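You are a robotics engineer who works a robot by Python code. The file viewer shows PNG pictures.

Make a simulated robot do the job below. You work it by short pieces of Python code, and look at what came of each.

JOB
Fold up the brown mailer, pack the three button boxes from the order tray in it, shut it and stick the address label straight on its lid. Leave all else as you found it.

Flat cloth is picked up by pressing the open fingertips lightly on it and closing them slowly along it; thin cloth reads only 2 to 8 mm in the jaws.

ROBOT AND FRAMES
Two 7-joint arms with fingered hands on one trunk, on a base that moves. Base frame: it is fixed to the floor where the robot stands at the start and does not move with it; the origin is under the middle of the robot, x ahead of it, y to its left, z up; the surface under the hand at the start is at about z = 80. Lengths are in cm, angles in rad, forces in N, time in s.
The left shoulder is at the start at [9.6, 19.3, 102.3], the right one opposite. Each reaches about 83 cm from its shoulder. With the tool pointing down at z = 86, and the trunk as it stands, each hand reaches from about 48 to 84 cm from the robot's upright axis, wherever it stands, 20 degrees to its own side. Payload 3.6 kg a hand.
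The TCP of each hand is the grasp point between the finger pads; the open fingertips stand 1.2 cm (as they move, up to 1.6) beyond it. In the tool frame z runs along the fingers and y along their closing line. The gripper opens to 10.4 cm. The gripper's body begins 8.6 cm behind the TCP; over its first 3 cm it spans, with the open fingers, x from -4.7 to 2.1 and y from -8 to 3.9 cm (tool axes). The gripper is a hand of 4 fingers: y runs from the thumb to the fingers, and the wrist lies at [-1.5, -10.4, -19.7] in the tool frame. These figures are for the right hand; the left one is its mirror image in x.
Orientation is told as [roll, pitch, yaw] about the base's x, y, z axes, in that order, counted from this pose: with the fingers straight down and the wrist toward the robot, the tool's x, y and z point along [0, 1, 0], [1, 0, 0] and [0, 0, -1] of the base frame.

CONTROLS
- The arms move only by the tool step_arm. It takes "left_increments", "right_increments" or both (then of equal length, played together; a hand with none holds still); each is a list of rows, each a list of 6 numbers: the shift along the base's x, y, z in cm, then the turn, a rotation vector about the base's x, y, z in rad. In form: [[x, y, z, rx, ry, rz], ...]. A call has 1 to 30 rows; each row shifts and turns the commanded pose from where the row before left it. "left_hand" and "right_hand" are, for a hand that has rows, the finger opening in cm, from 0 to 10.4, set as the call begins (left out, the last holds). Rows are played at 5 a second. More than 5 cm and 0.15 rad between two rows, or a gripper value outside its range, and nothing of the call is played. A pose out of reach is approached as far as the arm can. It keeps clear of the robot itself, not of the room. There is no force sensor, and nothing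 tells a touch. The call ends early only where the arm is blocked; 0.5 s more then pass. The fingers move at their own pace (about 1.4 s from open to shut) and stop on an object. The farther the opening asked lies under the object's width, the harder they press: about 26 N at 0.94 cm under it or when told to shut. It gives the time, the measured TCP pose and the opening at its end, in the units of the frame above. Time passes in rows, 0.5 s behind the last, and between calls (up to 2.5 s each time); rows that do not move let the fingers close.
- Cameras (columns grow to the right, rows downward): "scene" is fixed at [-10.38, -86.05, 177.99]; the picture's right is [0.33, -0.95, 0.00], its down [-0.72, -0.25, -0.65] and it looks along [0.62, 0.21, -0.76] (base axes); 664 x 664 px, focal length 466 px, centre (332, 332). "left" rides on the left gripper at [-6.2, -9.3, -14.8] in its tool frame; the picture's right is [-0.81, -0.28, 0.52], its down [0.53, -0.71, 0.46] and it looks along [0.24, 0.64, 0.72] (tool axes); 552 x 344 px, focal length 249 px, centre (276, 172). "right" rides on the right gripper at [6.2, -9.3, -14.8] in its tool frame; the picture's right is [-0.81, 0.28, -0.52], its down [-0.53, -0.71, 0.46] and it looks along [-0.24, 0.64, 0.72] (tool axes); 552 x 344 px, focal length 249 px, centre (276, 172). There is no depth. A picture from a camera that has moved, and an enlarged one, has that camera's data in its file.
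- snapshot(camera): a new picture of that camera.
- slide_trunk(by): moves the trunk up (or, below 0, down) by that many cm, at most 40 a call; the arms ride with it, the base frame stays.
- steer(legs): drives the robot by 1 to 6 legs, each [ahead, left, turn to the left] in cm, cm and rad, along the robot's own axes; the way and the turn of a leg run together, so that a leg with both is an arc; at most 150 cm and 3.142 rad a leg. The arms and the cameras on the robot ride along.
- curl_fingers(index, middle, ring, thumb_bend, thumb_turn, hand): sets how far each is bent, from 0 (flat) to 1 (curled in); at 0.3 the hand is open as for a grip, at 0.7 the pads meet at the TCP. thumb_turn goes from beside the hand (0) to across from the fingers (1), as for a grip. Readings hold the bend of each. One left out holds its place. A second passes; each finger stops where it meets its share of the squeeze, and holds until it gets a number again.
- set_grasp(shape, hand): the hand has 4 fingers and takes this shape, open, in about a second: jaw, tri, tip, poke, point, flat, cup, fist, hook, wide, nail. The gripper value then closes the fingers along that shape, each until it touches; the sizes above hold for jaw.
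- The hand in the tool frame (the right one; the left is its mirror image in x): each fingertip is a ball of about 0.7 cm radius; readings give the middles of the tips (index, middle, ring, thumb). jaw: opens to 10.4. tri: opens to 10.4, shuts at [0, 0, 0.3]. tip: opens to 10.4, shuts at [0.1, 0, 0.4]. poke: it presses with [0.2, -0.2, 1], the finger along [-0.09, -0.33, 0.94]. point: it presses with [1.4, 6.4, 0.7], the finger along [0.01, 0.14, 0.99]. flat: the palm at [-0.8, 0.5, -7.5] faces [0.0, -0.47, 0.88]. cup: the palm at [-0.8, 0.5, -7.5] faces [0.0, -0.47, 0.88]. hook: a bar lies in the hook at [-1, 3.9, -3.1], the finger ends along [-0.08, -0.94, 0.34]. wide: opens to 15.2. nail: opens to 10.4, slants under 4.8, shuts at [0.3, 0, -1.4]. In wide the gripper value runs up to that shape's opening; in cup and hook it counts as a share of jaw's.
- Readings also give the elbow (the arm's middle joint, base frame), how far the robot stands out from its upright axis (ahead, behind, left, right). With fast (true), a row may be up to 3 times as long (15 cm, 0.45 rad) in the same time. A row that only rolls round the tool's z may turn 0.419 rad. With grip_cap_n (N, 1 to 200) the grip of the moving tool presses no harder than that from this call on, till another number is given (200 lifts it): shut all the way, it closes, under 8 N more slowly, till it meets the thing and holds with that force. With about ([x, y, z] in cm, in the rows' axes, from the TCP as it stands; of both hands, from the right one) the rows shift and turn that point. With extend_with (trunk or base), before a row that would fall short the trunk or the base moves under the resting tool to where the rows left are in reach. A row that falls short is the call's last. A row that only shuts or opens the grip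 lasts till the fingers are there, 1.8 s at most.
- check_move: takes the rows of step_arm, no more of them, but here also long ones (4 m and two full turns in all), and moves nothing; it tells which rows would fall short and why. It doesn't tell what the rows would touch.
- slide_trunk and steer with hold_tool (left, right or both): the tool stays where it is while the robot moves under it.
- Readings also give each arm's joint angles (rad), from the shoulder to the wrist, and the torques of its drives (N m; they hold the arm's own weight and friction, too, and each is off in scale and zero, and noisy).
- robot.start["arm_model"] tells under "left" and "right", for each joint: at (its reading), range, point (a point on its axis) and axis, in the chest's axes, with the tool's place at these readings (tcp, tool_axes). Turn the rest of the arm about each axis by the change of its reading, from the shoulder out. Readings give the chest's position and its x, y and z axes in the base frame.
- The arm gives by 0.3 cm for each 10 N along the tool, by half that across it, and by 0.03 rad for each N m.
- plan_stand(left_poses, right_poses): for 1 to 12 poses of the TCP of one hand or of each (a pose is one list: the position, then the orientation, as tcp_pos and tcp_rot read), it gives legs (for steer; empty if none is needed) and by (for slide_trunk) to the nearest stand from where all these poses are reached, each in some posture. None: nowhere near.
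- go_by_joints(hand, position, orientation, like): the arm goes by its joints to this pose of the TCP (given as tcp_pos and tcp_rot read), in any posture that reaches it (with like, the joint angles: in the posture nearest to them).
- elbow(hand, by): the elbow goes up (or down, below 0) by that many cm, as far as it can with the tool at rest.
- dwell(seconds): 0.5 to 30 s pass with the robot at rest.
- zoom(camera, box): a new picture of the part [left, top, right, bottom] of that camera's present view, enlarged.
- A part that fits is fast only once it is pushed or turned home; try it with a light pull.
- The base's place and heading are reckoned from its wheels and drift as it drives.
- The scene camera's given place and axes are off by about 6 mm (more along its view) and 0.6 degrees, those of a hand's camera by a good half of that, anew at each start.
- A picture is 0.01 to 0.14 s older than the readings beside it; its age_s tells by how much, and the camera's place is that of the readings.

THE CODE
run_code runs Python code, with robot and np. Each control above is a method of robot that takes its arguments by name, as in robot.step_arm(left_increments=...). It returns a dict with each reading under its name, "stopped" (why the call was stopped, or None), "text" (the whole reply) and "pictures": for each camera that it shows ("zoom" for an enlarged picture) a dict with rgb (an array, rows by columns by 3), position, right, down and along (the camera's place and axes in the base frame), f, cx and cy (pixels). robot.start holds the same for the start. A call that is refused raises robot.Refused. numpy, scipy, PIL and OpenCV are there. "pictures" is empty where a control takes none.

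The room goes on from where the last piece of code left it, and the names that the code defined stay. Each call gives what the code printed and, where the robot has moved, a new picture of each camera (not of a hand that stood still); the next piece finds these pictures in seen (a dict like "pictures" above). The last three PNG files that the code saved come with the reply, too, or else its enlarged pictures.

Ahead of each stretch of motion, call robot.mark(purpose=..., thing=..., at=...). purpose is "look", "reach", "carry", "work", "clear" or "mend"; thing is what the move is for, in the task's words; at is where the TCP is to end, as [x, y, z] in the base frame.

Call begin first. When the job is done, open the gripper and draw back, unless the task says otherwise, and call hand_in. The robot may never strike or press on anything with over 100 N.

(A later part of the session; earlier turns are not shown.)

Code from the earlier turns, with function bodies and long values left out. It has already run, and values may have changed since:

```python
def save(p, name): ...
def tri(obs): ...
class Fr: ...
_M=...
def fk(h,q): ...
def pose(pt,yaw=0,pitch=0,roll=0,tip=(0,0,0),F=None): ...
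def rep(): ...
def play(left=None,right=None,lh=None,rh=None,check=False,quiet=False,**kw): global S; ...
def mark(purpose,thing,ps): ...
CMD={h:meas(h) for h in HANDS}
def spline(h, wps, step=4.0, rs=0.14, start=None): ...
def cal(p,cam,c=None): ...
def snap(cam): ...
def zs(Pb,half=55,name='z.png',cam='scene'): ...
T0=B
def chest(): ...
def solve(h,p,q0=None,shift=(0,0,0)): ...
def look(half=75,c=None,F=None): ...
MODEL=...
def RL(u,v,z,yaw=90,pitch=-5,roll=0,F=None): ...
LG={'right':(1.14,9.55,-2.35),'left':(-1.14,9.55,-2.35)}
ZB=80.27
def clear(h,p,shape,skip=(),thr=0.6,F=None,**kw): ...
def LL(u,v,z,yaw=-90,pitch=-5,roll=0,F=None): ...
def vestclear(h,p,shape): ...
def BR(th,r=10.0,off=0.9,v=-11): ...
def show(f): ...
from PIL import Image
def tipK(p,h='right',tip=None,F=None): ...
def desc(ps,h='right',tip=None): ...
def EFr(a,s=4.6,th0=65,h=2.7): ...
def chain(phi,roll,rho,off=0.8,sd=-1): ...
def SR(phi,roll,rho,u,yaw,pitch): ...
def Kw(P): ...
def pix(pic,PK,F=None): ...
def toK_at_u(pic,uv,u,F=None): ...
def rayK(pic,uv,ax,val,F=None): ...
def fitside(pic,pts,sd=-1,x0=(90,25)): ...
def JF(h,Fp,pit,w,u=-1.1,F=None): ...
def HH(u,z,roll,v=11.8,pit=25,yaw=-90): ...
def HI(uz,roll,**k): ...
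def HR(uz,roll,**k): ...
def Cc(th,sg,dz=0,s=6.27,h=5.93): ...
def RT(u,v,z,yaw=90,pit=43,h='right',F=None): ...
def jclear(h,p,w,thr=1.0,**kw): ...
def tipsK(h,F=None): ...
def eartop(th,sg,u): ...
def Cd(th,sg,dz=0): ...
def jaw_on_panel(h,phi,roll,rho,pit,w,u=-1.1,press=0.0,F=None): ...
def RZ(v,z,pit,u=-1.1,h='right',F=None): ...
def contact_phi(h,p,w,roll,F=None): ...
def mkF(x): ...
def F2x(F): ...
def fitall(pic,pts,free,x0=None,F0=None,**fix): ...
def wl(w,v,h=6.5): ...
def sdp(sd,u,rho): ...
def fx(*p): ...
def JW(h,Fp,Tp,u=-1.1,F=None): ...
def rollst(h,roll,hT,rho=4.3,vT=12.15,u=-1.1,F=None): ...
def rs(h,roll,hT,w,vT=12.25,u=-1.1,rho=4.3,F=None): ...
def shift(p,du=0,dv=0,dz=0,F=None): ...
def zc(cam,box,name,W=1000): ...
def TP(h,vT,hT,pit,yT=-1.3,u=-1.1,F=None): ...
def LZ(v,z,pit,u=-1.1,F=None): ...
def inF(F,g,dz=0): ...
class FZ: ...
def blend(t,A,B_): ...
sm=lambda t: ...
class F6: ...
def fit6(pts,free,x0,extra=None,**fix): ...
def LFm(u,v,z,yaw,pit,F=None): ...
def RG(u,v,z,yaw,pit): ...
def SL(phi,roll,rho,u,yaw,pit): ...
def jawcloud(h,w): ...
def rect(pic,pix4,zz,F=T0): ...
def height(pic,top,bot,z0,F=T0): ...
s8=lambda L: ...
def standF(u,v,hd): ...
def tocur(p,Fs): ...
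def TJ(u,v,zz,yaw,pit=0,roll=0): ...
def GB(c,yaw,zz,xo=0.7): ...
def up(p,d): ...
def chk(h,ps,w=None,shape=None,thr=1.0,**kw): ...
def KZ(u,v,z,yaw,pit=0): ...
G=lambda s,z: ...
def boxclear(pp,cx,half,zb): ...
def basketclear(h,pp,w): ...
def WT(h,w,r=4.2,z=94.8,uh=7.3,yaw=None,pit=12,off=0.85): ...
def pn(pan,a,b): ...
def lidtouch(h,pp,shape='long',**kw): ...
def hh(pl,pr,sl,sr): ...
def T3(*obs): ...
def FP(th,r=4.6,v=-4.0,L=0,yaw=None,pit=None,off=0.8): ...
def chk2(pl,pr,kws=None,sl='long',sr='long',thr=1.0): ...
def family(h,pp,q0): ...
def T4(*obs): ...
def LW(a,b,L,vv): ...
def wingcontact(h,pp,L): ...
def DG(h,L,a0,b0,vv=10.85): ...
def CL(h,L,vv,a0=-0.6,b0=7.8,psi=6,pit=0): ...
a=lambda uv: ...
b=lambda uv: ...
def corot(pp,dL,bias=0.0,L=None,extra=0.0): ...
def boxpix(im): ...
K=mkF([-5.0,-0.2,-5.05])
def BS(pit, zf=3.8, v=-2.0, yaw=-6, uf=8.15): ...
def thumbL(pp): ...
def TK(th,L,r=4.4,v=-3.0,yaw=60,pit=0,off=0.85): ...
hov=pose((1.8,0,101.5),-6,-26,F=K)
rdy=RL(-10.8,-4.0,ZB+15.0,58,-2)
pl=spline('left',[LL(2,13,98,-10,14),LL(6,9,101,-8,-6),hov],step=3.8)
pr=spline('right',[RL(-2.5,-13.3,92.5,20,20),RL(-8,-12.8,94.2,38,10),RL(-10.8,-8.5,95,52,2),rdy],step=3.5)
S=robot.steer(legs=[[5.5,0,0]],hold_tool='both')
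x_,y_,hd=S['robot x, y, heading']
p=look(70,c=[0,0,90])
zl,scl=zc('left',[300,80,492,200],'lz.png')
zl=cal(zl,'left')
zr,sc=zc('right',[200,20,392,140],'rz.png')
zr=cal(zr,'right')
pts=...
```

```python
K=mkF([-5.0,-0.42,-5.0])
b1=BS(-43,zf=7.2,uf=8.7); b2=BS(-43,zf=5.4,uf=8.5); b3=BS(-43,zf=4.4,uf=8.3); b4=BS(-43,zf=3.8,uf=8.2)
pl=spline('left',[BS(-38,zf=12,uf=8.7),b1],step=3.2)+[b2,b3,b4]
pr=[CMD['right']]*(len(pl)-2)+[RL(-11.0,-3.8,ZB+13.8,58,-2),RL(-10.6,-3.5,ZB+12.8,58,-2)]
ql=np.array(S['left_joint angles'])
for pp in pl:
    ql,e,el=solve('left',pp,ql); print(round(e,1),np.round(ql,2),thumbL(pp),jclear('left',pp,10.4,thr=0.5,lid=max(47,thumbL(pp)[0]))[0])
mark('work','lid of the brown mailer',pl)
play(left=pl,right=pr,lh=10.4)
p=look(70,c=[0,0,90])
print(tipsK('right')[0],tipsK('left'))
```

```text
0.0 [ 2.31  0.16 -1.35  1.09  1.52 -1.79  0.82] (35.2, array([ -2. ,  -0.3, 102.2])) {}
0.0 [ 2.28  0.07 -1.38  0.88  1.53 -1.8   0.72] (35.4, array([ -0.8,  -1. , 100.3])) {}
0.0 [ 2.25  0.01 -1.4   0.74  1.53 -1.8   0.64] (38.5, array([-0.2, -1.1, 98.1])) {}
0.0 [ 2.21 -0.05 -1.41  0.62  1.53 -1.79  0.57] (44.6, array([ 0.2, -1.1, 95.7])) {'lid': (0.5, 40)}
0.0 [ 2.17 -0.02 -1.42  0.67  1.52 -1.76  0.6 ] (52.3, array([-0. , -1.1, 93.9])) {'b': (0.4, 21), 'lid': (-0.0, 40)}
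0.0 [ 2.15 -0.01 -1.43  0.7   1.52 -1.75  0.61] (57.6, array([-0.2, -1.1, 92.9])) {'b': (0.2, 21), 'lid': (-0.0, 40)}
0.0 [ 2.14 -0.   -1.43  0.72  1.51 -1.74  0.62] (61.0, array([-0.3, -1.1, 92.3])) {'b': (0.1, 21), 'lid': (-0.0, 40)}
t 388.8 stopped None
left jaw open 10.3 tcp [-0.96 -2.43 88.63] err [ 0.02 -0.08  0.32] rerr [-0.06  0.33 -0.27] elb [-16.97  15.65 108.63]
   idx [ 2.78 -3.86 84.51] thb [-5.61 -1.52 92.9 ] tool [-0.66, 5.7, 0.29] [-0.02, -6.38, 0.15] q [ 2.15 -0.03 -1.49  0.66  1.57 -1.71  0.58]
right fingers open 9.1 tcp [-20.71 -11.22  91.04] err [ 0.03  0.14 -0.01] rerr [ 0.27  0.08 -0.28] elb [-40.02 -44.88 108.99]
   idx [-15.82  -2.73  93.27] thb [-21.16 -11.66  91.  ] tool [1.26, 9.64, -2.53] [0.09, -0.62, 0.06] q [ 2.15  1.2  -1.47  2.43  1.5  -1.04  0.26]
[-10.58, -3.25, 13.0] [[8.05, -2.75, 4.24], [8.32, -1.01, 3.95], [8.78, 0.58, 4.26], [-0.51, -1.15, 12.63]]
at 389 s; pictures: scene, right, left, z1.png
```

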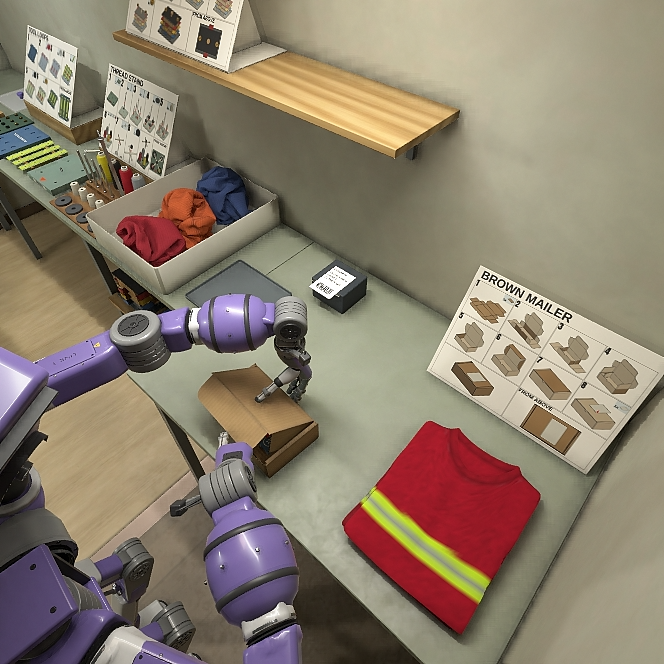

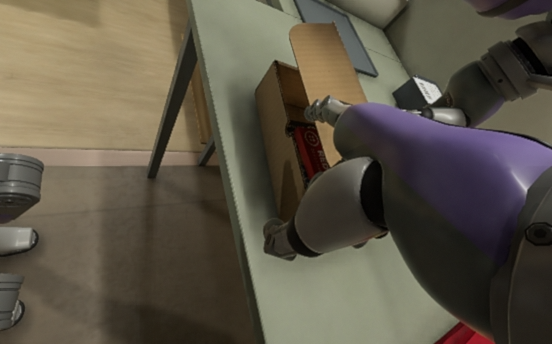

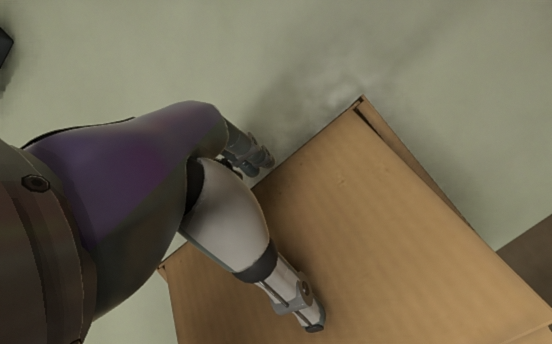

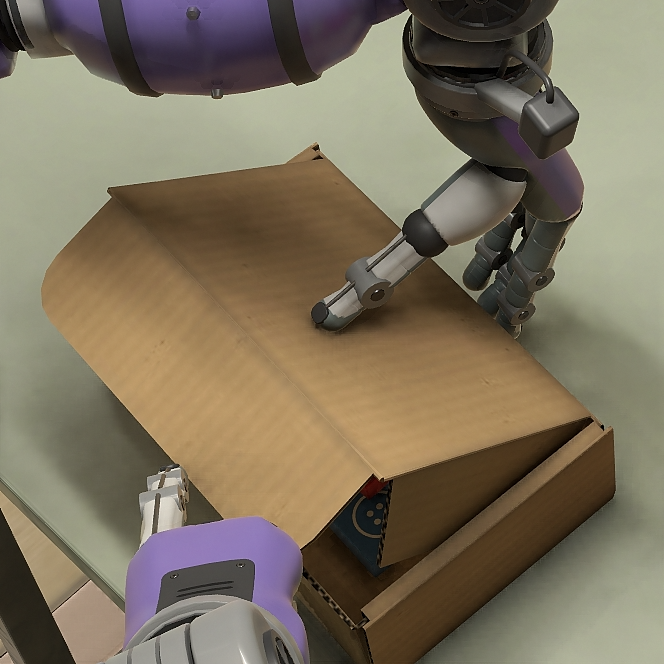

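```python
pr=[TK(t,L,r=r_,v=-3.2,yaw=57,pit=-2,off=o_) for t,L,r_,o_ in ((58,58.5,4.5,1.0),(68,59,4.4,0.7),(80,60,4.3,0.6),(92,60.5,4.2,0.55),(103,61,4.1,0.5))]
pl=[BS(-43,zf=3.7,uf=8.15),BS(-42.5,zf=3.6,uf=8.1),BS(-42,zf=3.6,uf=8.05)]
for pp in pr: print(np.round(tipK(pp,'right',LG['right']),2),solve('right',pp,np.array(S['right_joint angles']))[1])
mark('work','lid flap of the brown mailer',pr)
play(left=pl,right=pr)
p=look(70,c=[0,0,90])
print(tipsK('right')[0],tipsK('left'))
```

```text
[-8.8  -3.2  93.32] 0.03263695363144017
[-8.35 -3.2  92.23] 0.0005139497566814986
[-7.79 -3.2  91.18] 0.0014488729182466423
[-7.07 -3.2  90.5 ] 0.0037175838985641927
[-6.32 -3.2  90.04] 0.007461831245811509
t 390.3 stopped None
left jaw open 9.44 tcp [-1.07 -2.37 88.16] err [ 0.13 -0.05  0.12] rerr [-0.36 -0.05 -0.14] elb [-17.14  17.1  108.61]
   idx [ 3.09 -3.76 83.93] thb [-5.26 -1.51 91.76] tool [-0.53, 6.06, 0.25] [0.02, -5.59, 0.18] q [ 2.14  0.02 -1.48  0.75  1.55 -1.69  0.63]
right fingers open 9.05 tcp [-16.74 -11.14  87.94] err [-0.13  0.21 -0.08] rerr [ 0.48 -0.3   0.32] elb [-37.7  -43.79 107.46]
   idx [-11.6   -2.96  90.11] thb [-17.19 -11.57  87.9 ] tool [0.93, 9.56, -2.41] [0.09, -0.62, 0.06] q [ 2.07  1.12 -1.5   2.29  1.43 -0.98  0.2 ]
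[-6.35, -3.1, 9.84] [[8.35, -2.62, 3.66], [8.36, -0.98, 3.57], [8.76, 0.62, 3.89], [-0.17, -1.1, 11.49]]
at 390 s; pictures: scene, right, left, z1.png
```

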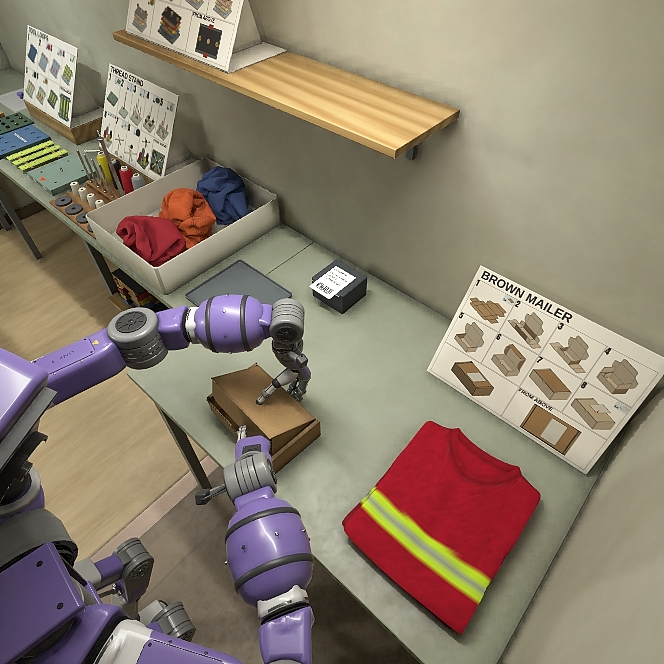

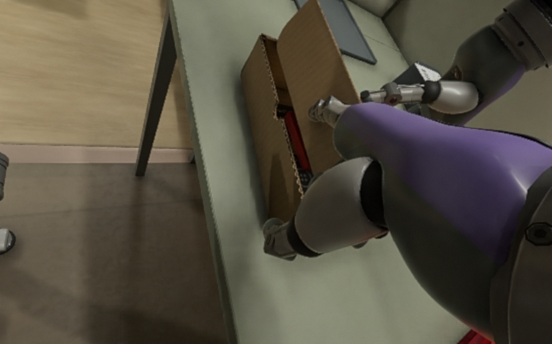

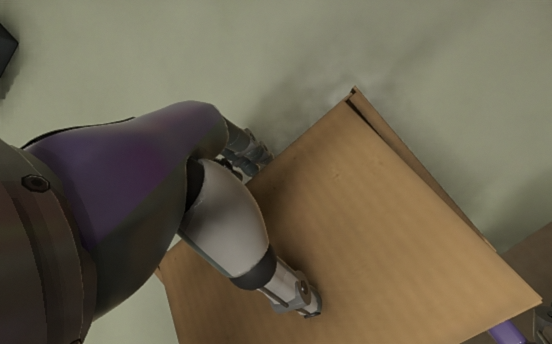

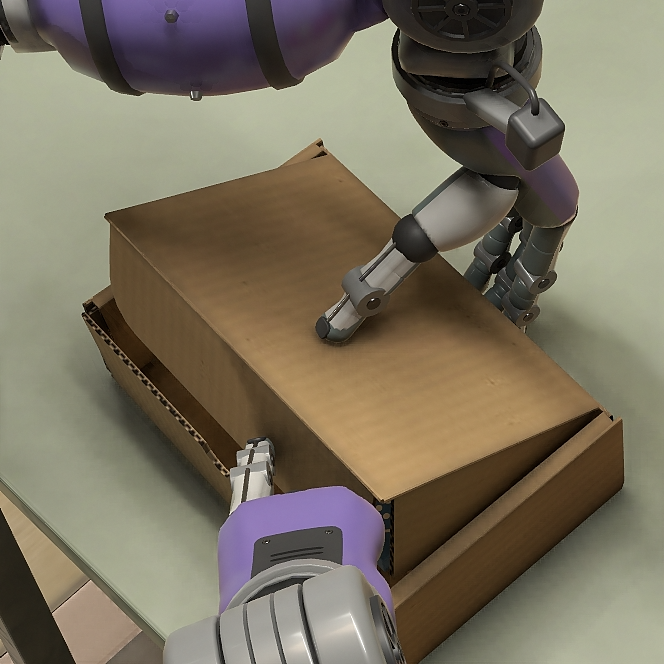

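```python
pts=[(fx(7.27,-11.3,ZB),(623,485)),(fx(7.27,-11.3,ZB+6.55),(621,419)),(fx(7.27,11.3,ZB+6.55),(321,139)),(fx(-7.27,11.3,ZB+6.55),(82,305)),
     (pn('lid',10.2,13.85),(104,215)),(pn('lid',-10.2,13.85),(385,501)),(pn('flap',8,5.9),(128,326))]
F1=fitall(p,pts,dict(lid=62,flap=100))
zr,sc=zc('right',[220,0,412,200],'rz.png')
print(tipsK('right',F1)[0],tipsK('left',F1))
```

```text
T0 [-4.61 -0.04 -4.13] {'lid': np.float64(63.5), 'flap': np.float64(101.3)} res [-2.9, 0.1, -4.5, -1.8, -1.0, 0.9, 1.1, 0.6, 6.0, -0.2, -0.9, -1.9, 2.1, 4.3]
[-6.76, -3.41, 9.84] [[7.94, -3.16, 3.66], [7.98, -1.52, 3.57], [8.41, 0.07, 3.89], [-0.55, -1.51, 11.49]]
at 392 s; pictures: rz.png
```

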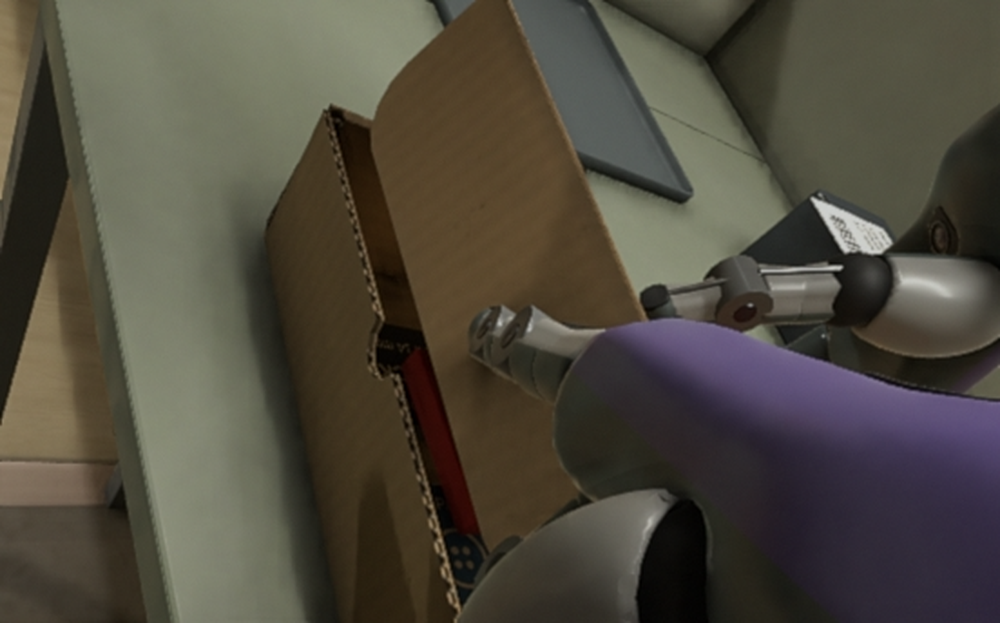

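```python
K=mkF([-4.6,-0.42,-4.5])
print(tipK(CMD['right'],'right',LG['right']),K.l(CMD['left'][0]+CMD['left'][1]@np.array([-0.6,5.9,0.3])))
pl=[BS(p_,zf=3.6,uf=7.75,v=-2.1) for p_ in (-40,-37.5,-35,-32.5,-30.5)]
print([thumbL(pp)[0] for pp in pl])
pr=[RL(u_,-3.2,ZB+z_,57,-3) for u_,z_ in ((-6.72,9.3),(-6.78,8.7),(-6.85,8.25),(-6.95,8.0),(-7.2,8.0))]
print([clear('right',pp,'lt',thr=0.6,lid=L,flap=99,skip=('flap',)) for pp,L in zip(pr,(65,68,71,74,76))])
mark('work','lid flap of the brown mailer',pr)
play(left=pl,right=pr)
p=look(70,c=[0,0,88])
print(tipsK('right')[0],tipsK('left'))
```

```text
[-6.75 -3.18 90.04] [ 7.63 -2.7  83.87]
[66.9, 69.8, 72.7, 75.6, 77.8]
[{}, {}, {}, {}, {}]
t 394.0 stopped None
left jaw open 9.26 tcp [-1.68 -2.37 87.45] err [ 0.14 -0.14  0.33] rerr [0.04 0.5  0.12] elb [-16.63  22.72 108.47]
   idx [ 2.24 -3.67 84.38] thb [-6.65 -1.58 90.38] tool [-0.57, 5.09, 0.52] [-0.12, -5.82, 0.08] q [ 2.14  0.18 -1.51  1.16  1.46 -1.55  0.88]
right fingers open 9.57 tcp [-17.15 -11.26  86.34] err [-0.14  0.15 -0.08] rerr [-0.01  0.15  0.85] elb [-37.47 -43.63 107.06]
   idx [-12.08  -2.41  88.63] thb [-17.59 -11.7   86.31] tool [1.22, 9.98, -2.83] [0.09, -0.62, 0.06] q [ 2.03  1.11 -1.52  2.29  1.39 -0.98  0.19]
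[-7.3, -2.57, 8.36] [[7.08, -2.7, 4.11], [7.97, -1.21, 3.72], [8.39, 0.48, 4.1], [-1.96, -1.31, 10.11]]
at 394 s; pictures: scene, right, left, z1.png
```

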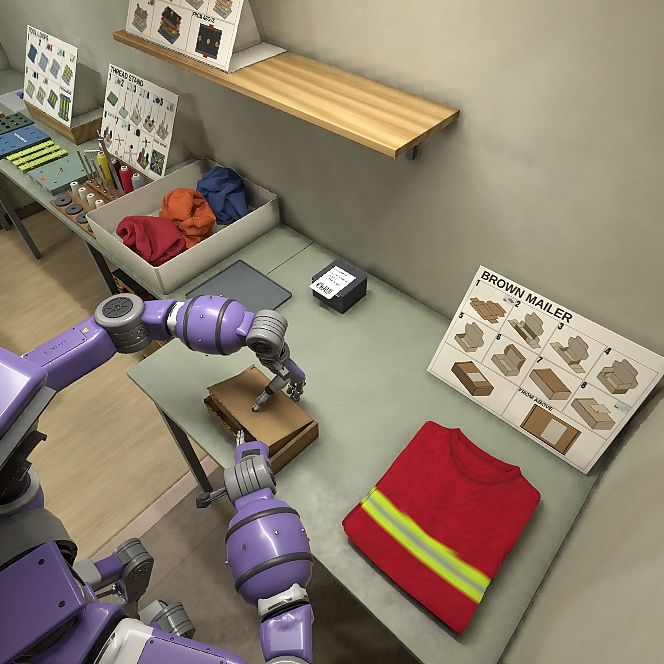

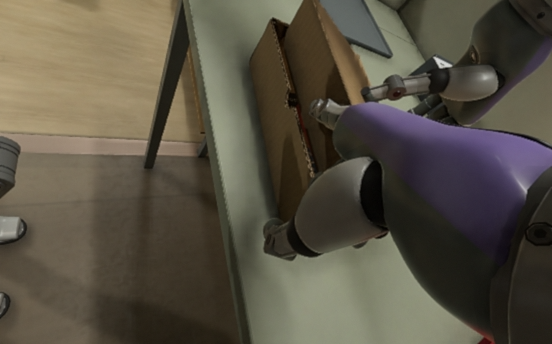

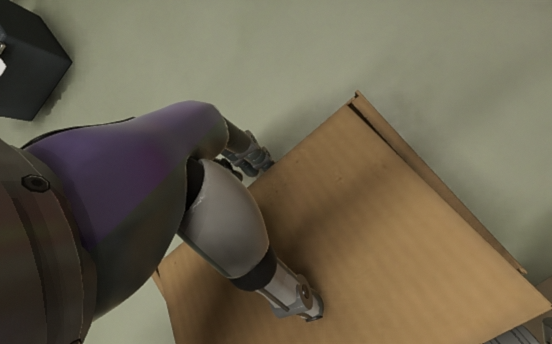

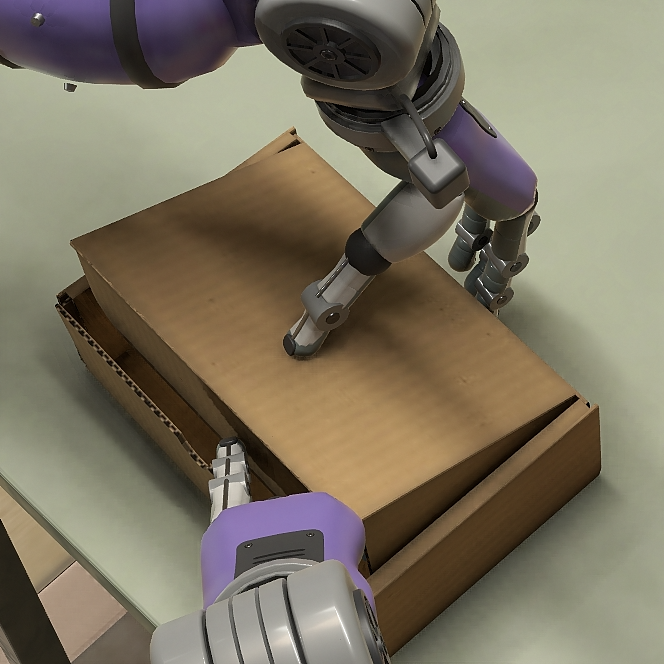

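```python
pts=[(fx(7.27,-11.3,ZB),(600,472)),(fx(7.27,-11.3,ZB+6.55),(598,406)),(fx(7.27,11.3,ZB+6.55),(293,128)),(fx(-7.27,11.3,ZB+6.55),(56,296)),
     (pn('lid',10.2,13.85),(70,242)),(pn('lid',-10.2,13.85),(363,522)),(pn('flap',8,5.9),(118,330))]
F1=fitall(p,pts,dict(lid=70,flap=100))
zr,sc=zc('right',[220,0,412,200],'rz.png')
pz=zs(T0.l(K.w([-7,4,87])),30,'z2.png')
print(tipsK('right',F1)[0],tipsK('left',F1))
```

```text
T0 [-5.26 -0.1  -2.92] {'lid': np.float64(70.9), 'flap': np.float64(107.4)} res [-0.9, -1.4, -2.8, -3.1, -1.3, 2.0, 0.6, 4.7, 7.1, -3.9, -7.1, -3.0, 5.1, 7.3]
[-6.69, -2.66, 8.36] [[7.68, -3.18, 4.11], [8.61, -1.71, 3.72], [9.08, -0.04, 4.1], [-1.31, -1.55, 10.11]]
at 397 s; pictures: rz.png, z2.png
```

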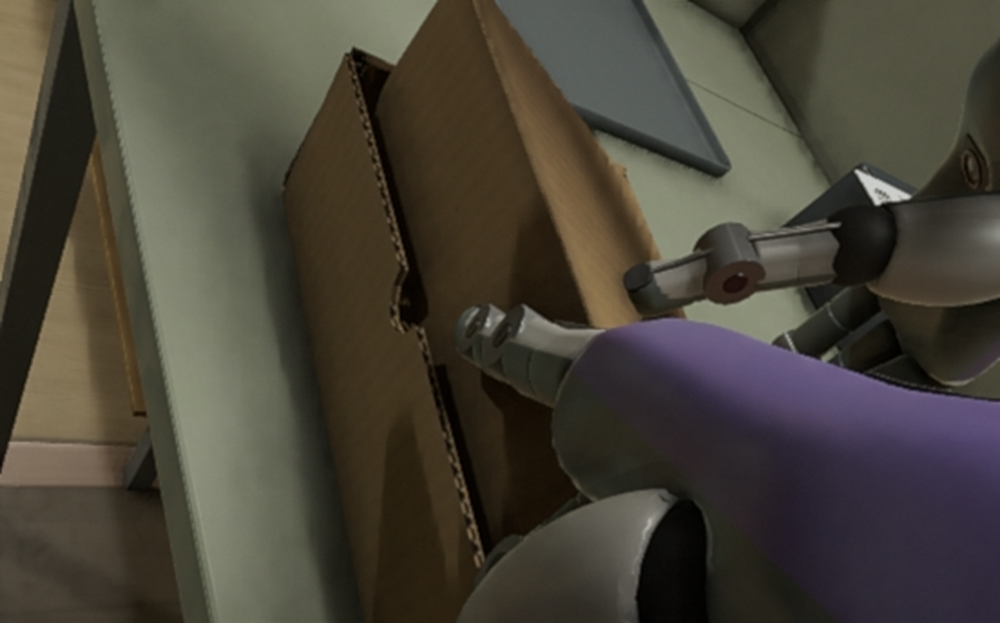

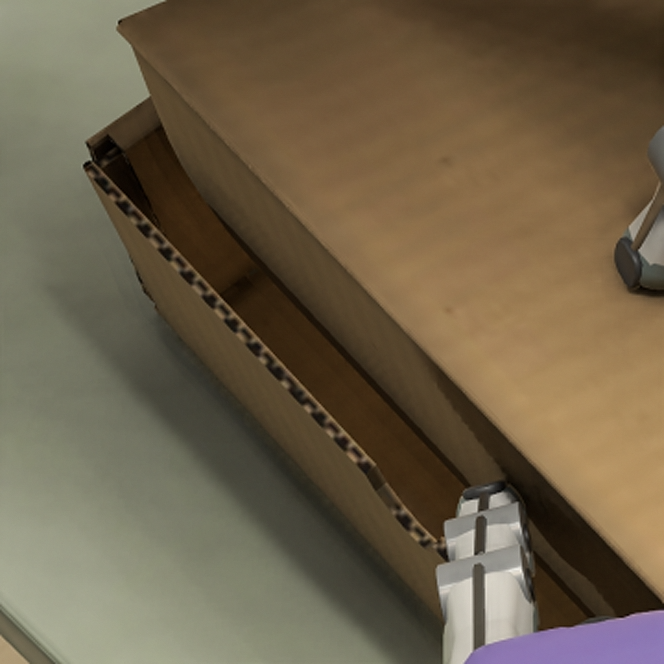

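```python
K=mkF([-5.26,-0.45,-3.3])
t=tipK(CMD['right'],'right',LG['right']); print(t,K.l(CMD['left'][0]+CMD['left'][1]@np.array([-0.6,5.9,0.3])))
pl=[BS(p_,zf=z_,uf=8.45,v=-2.25,yaw=-7) for p_,z_ in ((-29,3.6),(-27,3.55),(-25,3.5),(-22.5,3.45),(-20,3.4),(-18,3.35))]
print([thumbL(pp)[0] for pp in pl])
pr=[RL(t[0]-0.4,-3.3,ZB+8.0,56,-3),RL(-7.7,-3.4,ZB+8.1,56,-4),RL(-8.5,-3.6,ZB+8.6,57,-6),RL(-8.7,-3.9,ZB+10.0,58,-9),RL(-7.5,-4.3,ZB+10.8,60,-12),RL(-5.8,-4.8,ZB+10.0,62,-15)]
ql=np.array(S['left_joint angles']); qr=np.array(S['right_joint angles']); MODEL['jaw']=jawcloud('left',10.4)
for a_,b_,L in zip(pl,pr,(73,76,79,82,85,87)):
    ql,e1,_=solve('left',a_,ql); qr,e2,_=solve('right',b_,qr); print(round(e1,1),round(e2,1),clear('right',b_,'lt',thr=0.5,lid=L,flap=96),hh(a_,b_,'jaw','lt'))
mark('work','lid of the brown mailer',pl)
play(left=pl,right=pr)
p=look(70,c=[0,0,86])
print(tipsK('right')[0],tipsK('left'))
```

```text
[-6.61 -2.98 88.27] [ 8.35 -2.79 83.87]
[78.6, 81.2, 83.9, 87.1, 90.3, 92.8]
0.0 0.0 {'flap': (-0.4, 49)} 4.3
0.0 0.0 {'flap': (0.3, 49)} 4.7
0.0 0.0 {} 5.3
0.0 0.0 {} 5.6
0.0 0.0 {} 4.8
0.0 0.0 {} 3.5
t 398.9 stopped None
left jaw open 9.21 tcp [-2.16 -2.41 85.94] err [ 0.15 -0.2   0.21] rerr [-0.06  0.58 -0.29] elb [-17.31  26.51 108.37]
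   idx [ 2.92 -3.99 83.81] thb [-7.45 -1.38 87.45] tool [-0.62, 5.69, 0.34] [0.03, -5.59, 0.28] q [ 2.12  0.31 -1.56  1.49  1.25 -1.42  1.11]
right fingers open 9.17 tcp [-15.5  -13.88  90.56] err [-0.04  0.02  0.09] rerr [ 0.29 -0.05 -0.27] elb [-34.17 -41.97 109.78]
   idx [-11.27  -4.73  90.48] thb [-15.9  -14.35  90.66] tool [1.18, 9.7, -2.46] [0.09, -0.62, 0.06] q [ 2.18  0.99 -1.49  2.1   1.63 -1.26  0.01]
[-5.75, -4.62, 10.21] [[8.38, -3.07, 3.54], [8.75, -1.47, 3.33], [9.14, 0.21, 3.75], [-2.13, -1.06, 7.18]]
at 399 s; pictures: scene, right, left, z1.png
```

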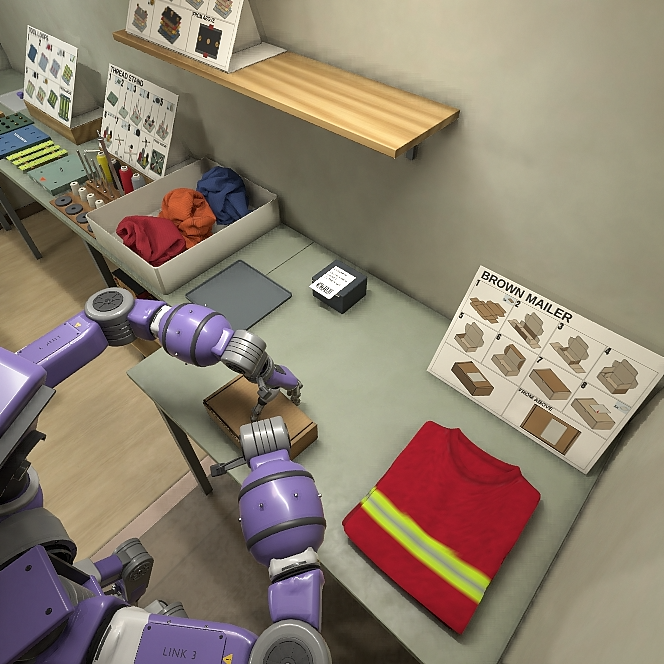

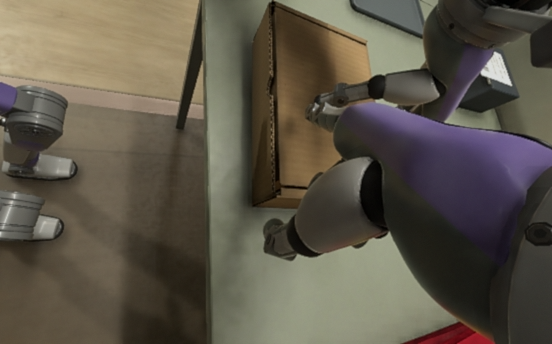

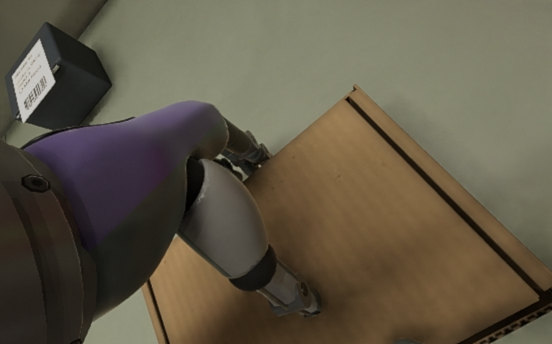

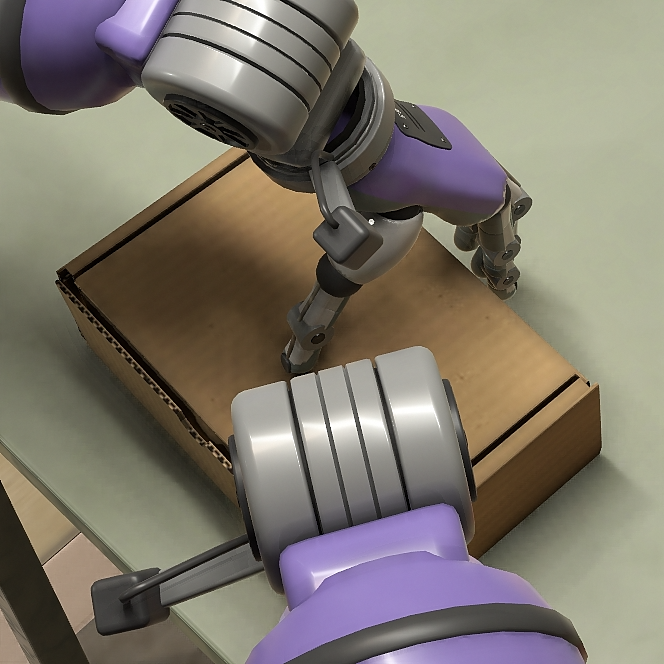

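```python
sc=snap('scene'); save(sc,'s0.png')
z=look(55)
r=snap('right'); save(r,'r0.png')
rep(); print(tipsK('left'),tipsK('right'))
```

```text
t 398.9 stopped None
left jaw open 9.21 tcp [-2.16 -2.41 85.94] err [ 0.15 -0.2   0.21] rerr [-0.06  0.58 -0.29] elb [-17.31  26.51 108.37]
   idx [ 2.92 -3.99 83.81] thb [-7.45 -1.38 87.45] tool [-0.62, 5.69, 0.34] [0.03, -5.59, 0.28] q [ 2.12  0.31 -1.56  1.49  1.25 -1.42  1.11]
right fingers open 9.17 tcp [-15.5  -13.88  90.56] err [-0.04  0.02  0.09] rerr [ 0.29 -0.05 -0.27] elb [-34.17 -41.97 109.78]
   idx [-11.27  -4.73  90.48] thb [-15.9  -14.35  90.66] tool [1.18, 9.7, -2.46] [0.09, -0.62, 0.06] q [ 2.18  0.99 -1.49  2.1   1.63 -1.26  0.01]
[[8.38, -3.07, 3.54], [8.75, -1.47, 3.33], [9.14, 0.21, 3.75], [-2.13, -1.06, 7.18]] [[-5.75, -4.62, 10.21], [-8.32, -13.72, 15.98], [-6.9, -14.56, 16.63], [-9.82, -14.49, 10.39]]
at 402 s; pictures: s0.png, z1.png, r0.png
```

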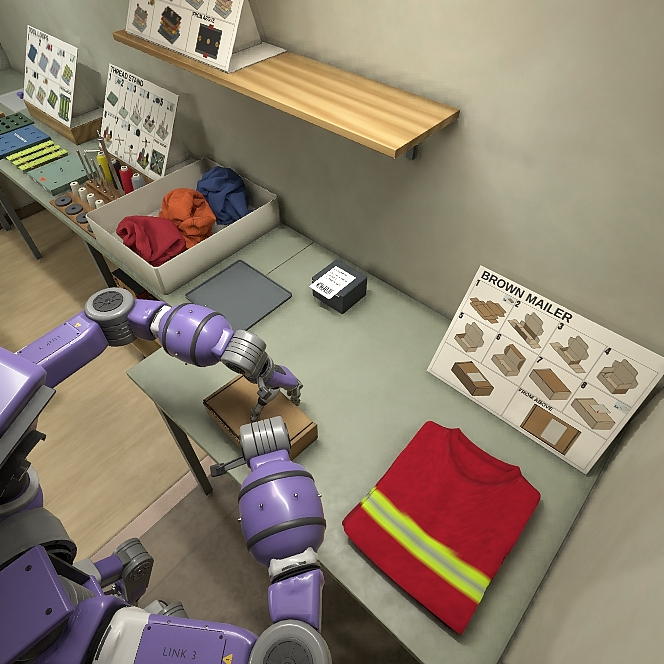

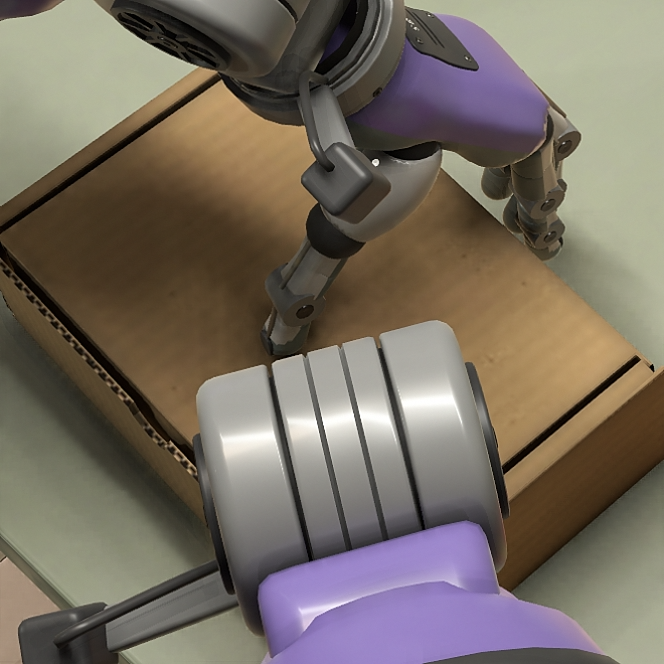

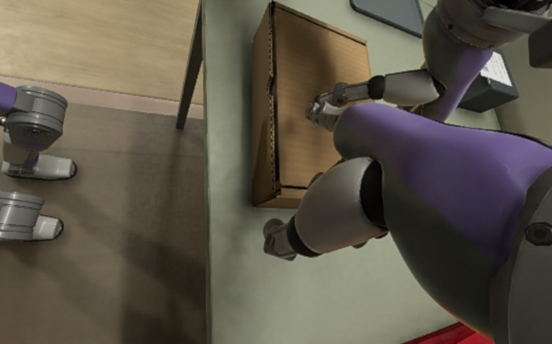

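```python
zr,s_=zc('right',[190,0,410,220],'z2.png',900)
zl=snap('left'); save(zl,'l0.png')
zc('scene',[500,350,640,480],'z3.png',900)
```

```text
at 405 s; pictures: z2.png, l0.png, z3.png
```

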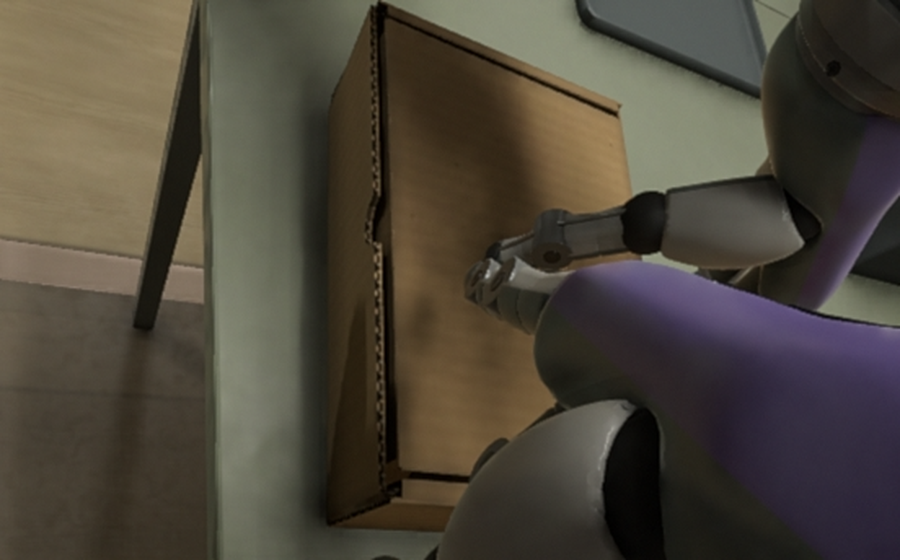

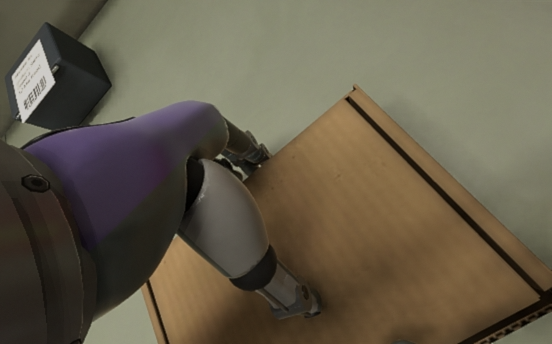

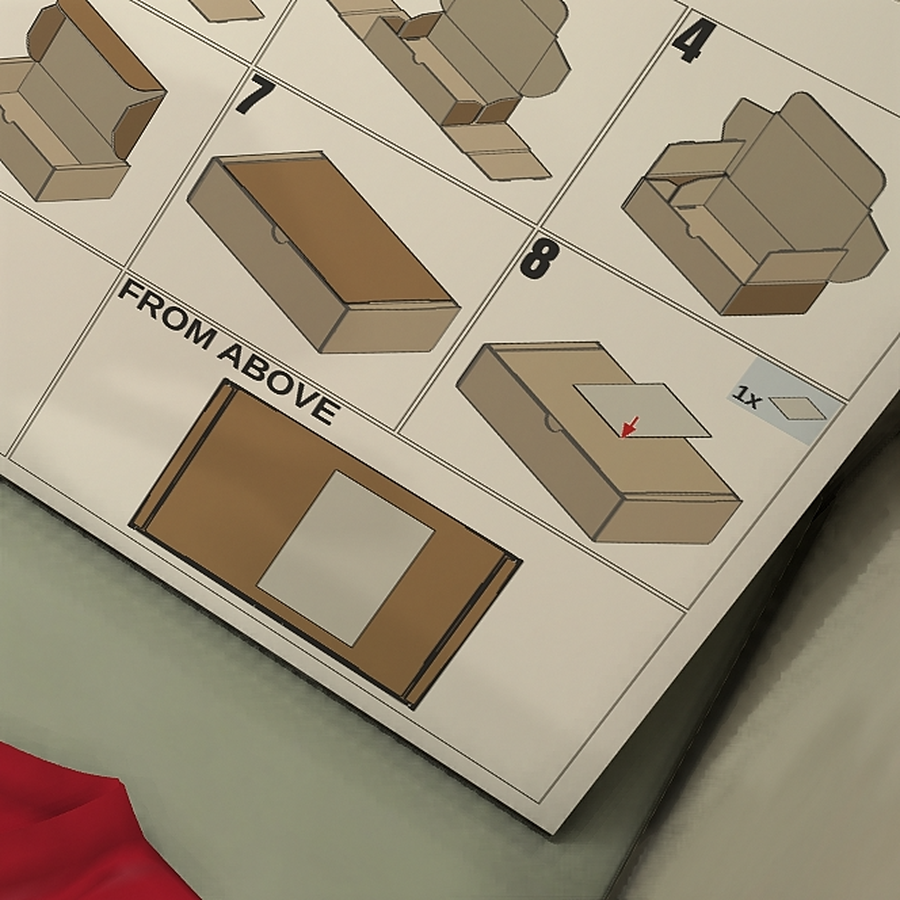

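```python
zl1=cal(robot.zoom(camera='left',box=[0,10,176,120])['pictures']['zoom'],'left')
print(zl1['rgb'].shape, zl1['f'],zl1['cx'],zl1['cy'])
Image.fromarray(zl1['rgb']).resize((zl1['rgb'].shape[1]*2,zl1['rgb'].shape[0]*2),Image.LANCZOS).save('z2.png')
zs1=zs([38,15.5,86],42,'z1.png')
print(zs1['rgb'].shape)
```

```text
(344, 552, 3) 778.4 863.1 506.6
(664, 664, 3)
at 407 s; pictures: z2.png, z1.png
```

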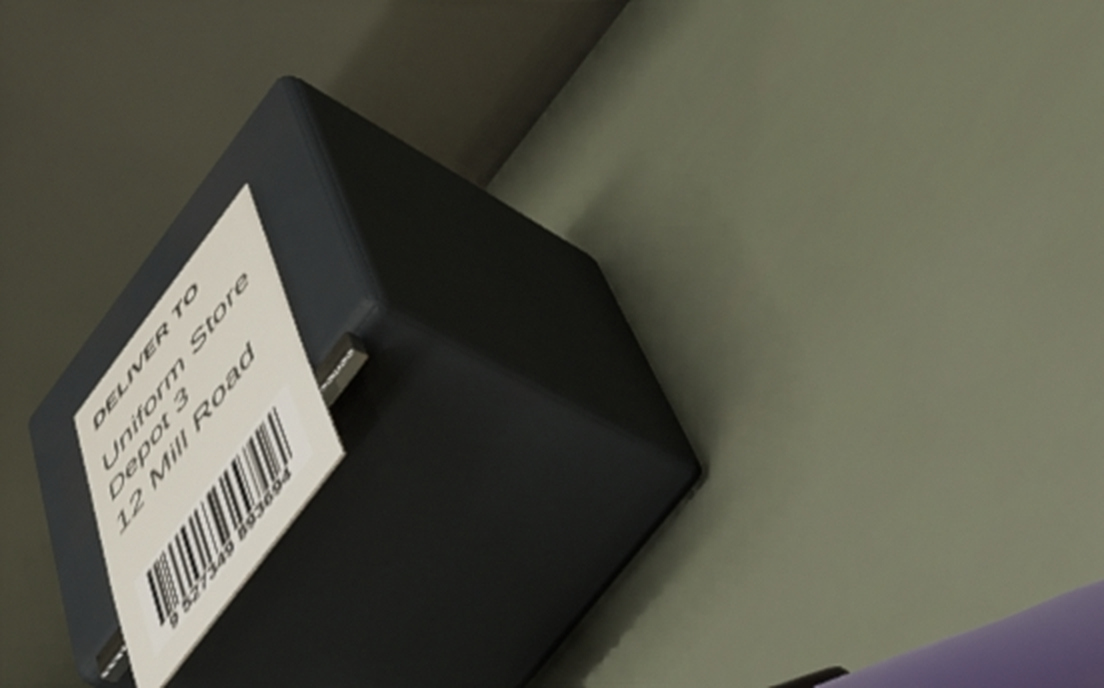

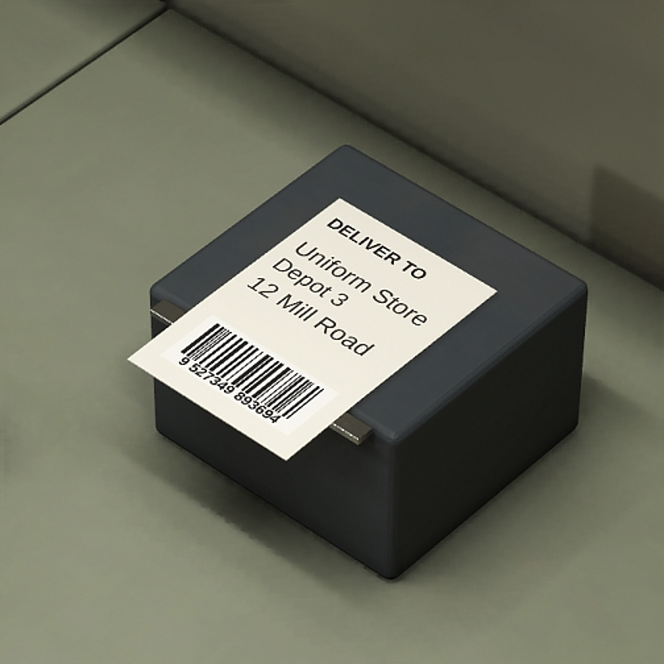

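```python
sc_px={'FL':(127,359),'FR':(287,460),'BR':(497,291),'BL':(338,198),'barR':(375,432),'dFRb':(392,580),'dBRb':(579,428)}
l_px={'FR':(345.5,455),'BR':(247,183),'BL':(74,417),'barR':(354,333),'dFRb':(704,470),'dBRb':(597,260)}
for k in l_px:
    X,e=tri([(zs1,*sc_px[k]),(zl1,l_px[k][0]/2,l_px[k][1]/2)])
    print(k,np.round(T0.l(X),2),np.round(e,2))
for zz in (86.9,87.2,87.5):
    print(zz,[rayK(zs1,sc_px[k],2,zz,F=T0).tolist() for k in ('FL','FR','BR','BL')])
    print('   left',[rayK(zl1,np.array(l_px[k])/2,2,zz,F=T0).tolist() for k in ('FR','BR','BL')])
print(S['text'][:3000])
```

```text
FR [31.08 11.44 87.4 ] [0.22 0.22]
BR [42.24 11.34 87.64] [0.27 0.27]
BL [42.26 18.99 87.62] [0.28 0.28]
barR [34.15 10.12 87.36] [0.2 0.2]
dFRb [34.25  9.26 80.23] [0.27 0.27]
dBRb [44.82  9.2  80.22] [0.24 0.24]
86.9 [[31.39, 19.71, 86.9], [31.45, 12.03, 86.9], [42.92, 12.15, 86.9], [42.87, 19.85, 86.9]]
   left [[32.17, 11.75, 86.9], [44.38, 11.88, 86.9], [44.42, 19.84, 86.9]]
87.2 [[31.17, 19.49, 87.2], [31.23, 11.83, 87.2], [42.67, 11.95, 87.2], [42.61, 19.63, 87.2]]
   left [[31.41, 11.38, 87.2], [43.39, 11.51, 87.2], [43.43, 19.31, 87.2]]
87.5 [[30.95, 19.26, 87.5], [31.01, 11.62, 87.5], [42.41, 11.74, 87.5], [42.36, 19.4, 87.5]]
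   left [[30.66, 11.01, 87.5], [42.4, 11.14, 87.5], [42.43, 18.79, 87.5]]
time_s: 398.9
left_tcp_pos: [38.31, -55.15, 85.94]
left_tcp_rot: [-0.003, 0.324, -0.594]
left_opening: 9.21
left_shape: jaw
left_bend: [0.31, 0.3, 0.3, 0.38, 0.98]
left_fingertips: [[-0.62, 5.69, 0.34], [1.01, 5.92, 0.48], [2.73, 5.94, 0.02], [0.03, -5.59, 0.28]]
left_joint angles: [2.115, 0.309, -1.557, 1.487, 1.251, -1.419, 1.107]
left_joint torques: [20.78, 0.56, 6.55, -0.62, -0.03, 0.18, -0.18]
left_elbow: [35.88, -22.59, 108.37]
right_tcp_pos: [21.51, -60.38, 90.56]
right_tcp_rot: [0.002, 0.257, 0.612]
right_opening: 9.17
right_shape: fingers
right_bend: [0.0, 1.0, 1.0, 0.74, 0.99]
right_fingertips: [[1.18, 9.7, -2.46], [-0.85, -0.7, -5.7], [-2.5, -0.93, -6.32], [0.09, -0.62, 0.06]]
right_joint angles: [2.176, 0.993, -1.492, 2.103, 1.634, -1.264, 0.005]
right_joint torques: [13.77, -1.12, 5.7, -0.3, -0.08, 0.55, 0.19]
right_elbow: [-6.78, -78.75, 109.78]
left joints allow a turn about the tool's z of: [1.745, -1.396]
right joints allow a turn about the tool's z of: [2.269, -1.745]
trunk travel left (down, up): [-31.9, 21.8]
robot x, y, heading: [-10.47, -27.04, -0.498]
stands out: [64.8, 28.0, 32.1, 50.2]
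chest position: [-4.51, -30.15, 110.17]
chest axes: [[0.7357, -0.3993, -0.5471], [0.477, 0.8789, -0.0001], [0.4808, -0.2609, 0.8371]]
at 407 s; pictures: none, as the robot has not moved
```

```python
import cv2
H=cv2.getPerspectiveTransform(np.float32([(226,381),(521,561),(413,708),(130,524)]),np.float32([(7.27,11.3),(7.27,-11.3),(-7.27,-11.3),(-7.27,11.3)]))
print(cv2.perspectiveTransform(np.float32([[(336,471),(435,531),(355,648),(257,585)]]),H))
```

```text
[[[ 5.69  1.71]
  [ 5.74 -5.81]
  [-5.73 -6.02]
  [-5.75  1.68]]]
at 407 s; pictures: none, as the robot has not moved
```

```python
x,y,hd=S['robot x, y, heading']; RB=Fr((x,y),hd); print('robot',np.round(F2x(RB),2))
cp,cr=chest()
def armpts(h,q,Fs):
    # joint points in T0 if robot stood at Fs
    pp,RR,pts,axs=fk(h,q); W=cp+pts@cr.T
    return np.array([T0.l(Fs.w(RB.l(w))) for w in W])
qL=np.array(S['left_joint angles']); qR=np.array(S['right_joint angles'])
print(np.round(armpts('left',qL,RB),1))
def margin(h,q): 
    rg=_M[h]['rg']; return np.round(np.minimum(q-rg[:,0],rg[:,1]-q),2)
for st in [(-55,4,-5),(-54,4,-5),(-53,0,-3),(-52,-4,0),(-52,4,-5),(-50,-4,0)]:
    Fs=standF(*st); print('stand',st)
    for name,pp in [('pick60',TJ(32.3,15.3,87.35,0,60)),('pick65',TJ(32.3,15.3,87.35,0,65)),('place70',KZ(-4.2,-2.1,10.2,0,70))]:
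        q,e,el=solve('left',tocur(pp,Fs),qL); A=armpts('left',q,Fs)
        print('  ',name,'e',round(e,2),'q',np.round(q,2),'elb',np.round(A[3],0),'wr',np.round(A[5],1),'minmarg',margin('left',q).min())
```

```text
robot [-58.09   4.03  -5.14]
[[-48.6  15.8 109.1]
 [-48.   22.6 109.1]
 [-38.9  24.6 108.8]
 [-16.9  26.5 108.1]
 [-11.4  18.6 108. ]
 [ -5.5  -0.1 108. ]
 [ -3.8  -0.4 102.7]]
stand (-55, 4, -5)
   pick60 e 0.02 q [ 1.76  0.27 -1.47  0.6  -0.97 -0.61  2.37] elb [-16.  26.  98.] wr [10.  16.8 88.2] minmarg 0.56
   pick65 e 0.03 q [ 1.75  0.2  -1.53  0.45 -1.13 -0.68  2.59] elb [-16.  23.  97.] wr [10.  16.8 86.2] minmarg 0.41
   place70 e 0.0 q [ 1.53  0.3  -1.88  2.15 -1.07 -1.99  1.48] elb [-20.  27.  90.] wr [-31.6   0.5  87.4] minmarg 0.02
stand (-54, 4, -5)
   pick60 e 0.0 q [ 1.75  0.33 -1.48  0.73 -0.89 -0.66  2.29] elb [-15.  27.  98.] wr [10.  16.8 88.2] minmarg 0.69
   pick65 e 0.0 q [ 1.74  0.28 -1.53  0.63 -1.04 -0.72  2.47] elb [-15.  26.  97.] wr [10.  16.8 86.2] minmarg 0.53
   place70 e 0.0 q [ 1.49  0.29 -1.87  2.17 -1.11 -1.99  1.44] elb [-20.  27.  90.] wr [-31.6   0.5  87.4] minmarg 0.02
stand (-53, 0, -3)
   pick60 e 0.01 q [ 1.72  0.39 -1.42  0.8  -0.96 -0.62  2.29] elb [-16.  27.  97.] wr [10.  16.8 88.2] minmarg 0.71
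   pick65 e 0.0 q [ 1.71  0.35 -1.46  0.71 -1.12 -0.69  2.48] elb [-16.  25.  96.] wr [10.  16.8 86.2] minmarg 0.52
   place70 e 0.0 q [ 1.5   0.38 -1.93  2.26 -1.15 -1.99  1.46] elb [-20.  27.  90.] wr [-31.6   0.5  87.4] minmarg 0.02
stand (-52, -4, 0)
   pick60 e 0.02 q [ 1.69  0.4  -1.32  0.8  -1.09 -0.54  2.33] elb [-17.  25.  96.] wr [10.  16.8 88.2] minmarg 0.67
   pick65 e 0.01 q [ 1.68  0.36 -1.38  0.71 -1.26 -0.63  2.54] elb [-16.  24.  96.] wr [10.  16.8 86.2] minmarg 0.46
   place70 e 0.0 q [ 1.55  0.46 -2.02  2.34 -1.17 -1.99  1.51] elb [-20.  27.  92.] wr [-31.6   0.5  87.4] minmarg 0.02
stand (-52, 4, -5)
   pick60 e 0.03 q [ 1.75  0.42 -1.52  0.93 -0.79 -0.75  2.19] elb [-14.  30.  98.] wr [10.  16.8 88.2] minmarg 0.81
   pick65 e 0.01 q [ 1.73  0.39 -1.55  0.85 -0.94 -0.81  2.34] elb [-14.  29.  97.] wr [10.  16.8 86.2] minmarg 0.66
   place70 e 0.01 q [ 1.42  0.28 -1.86  2.19 -1.2  -1.99  1.37] elb [-19.  27.  88.] wr [-31.6   0.5  87.4] minmarg 0.02
stand (-50, -4, 0)
   pick60 e 0.0 q [ 1.68  0.49 -1.38  0.98 -0.96 -0.62  2.23] elb [-16.  27.  96.] wr [10.  16.8 88.2] minmarg 0.77
   pick65 e 0.03 q [ 1.66  0.46 -1.41  0.91 -1.12 -0.69  2.4 ] elb [-16.  27.  96.] wr [10.  16.8 86.2] minmarg 0.6
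   place70 e 0.01 q [ 1.47  0.45 -2.01  2.37 -1.26 -1.98  1.44] elb [-20.  27.  90.] wr [-31.6   0.5  87.4] minmarg 0.03
at 407 s; pictures: none, as the robot has not moved
```

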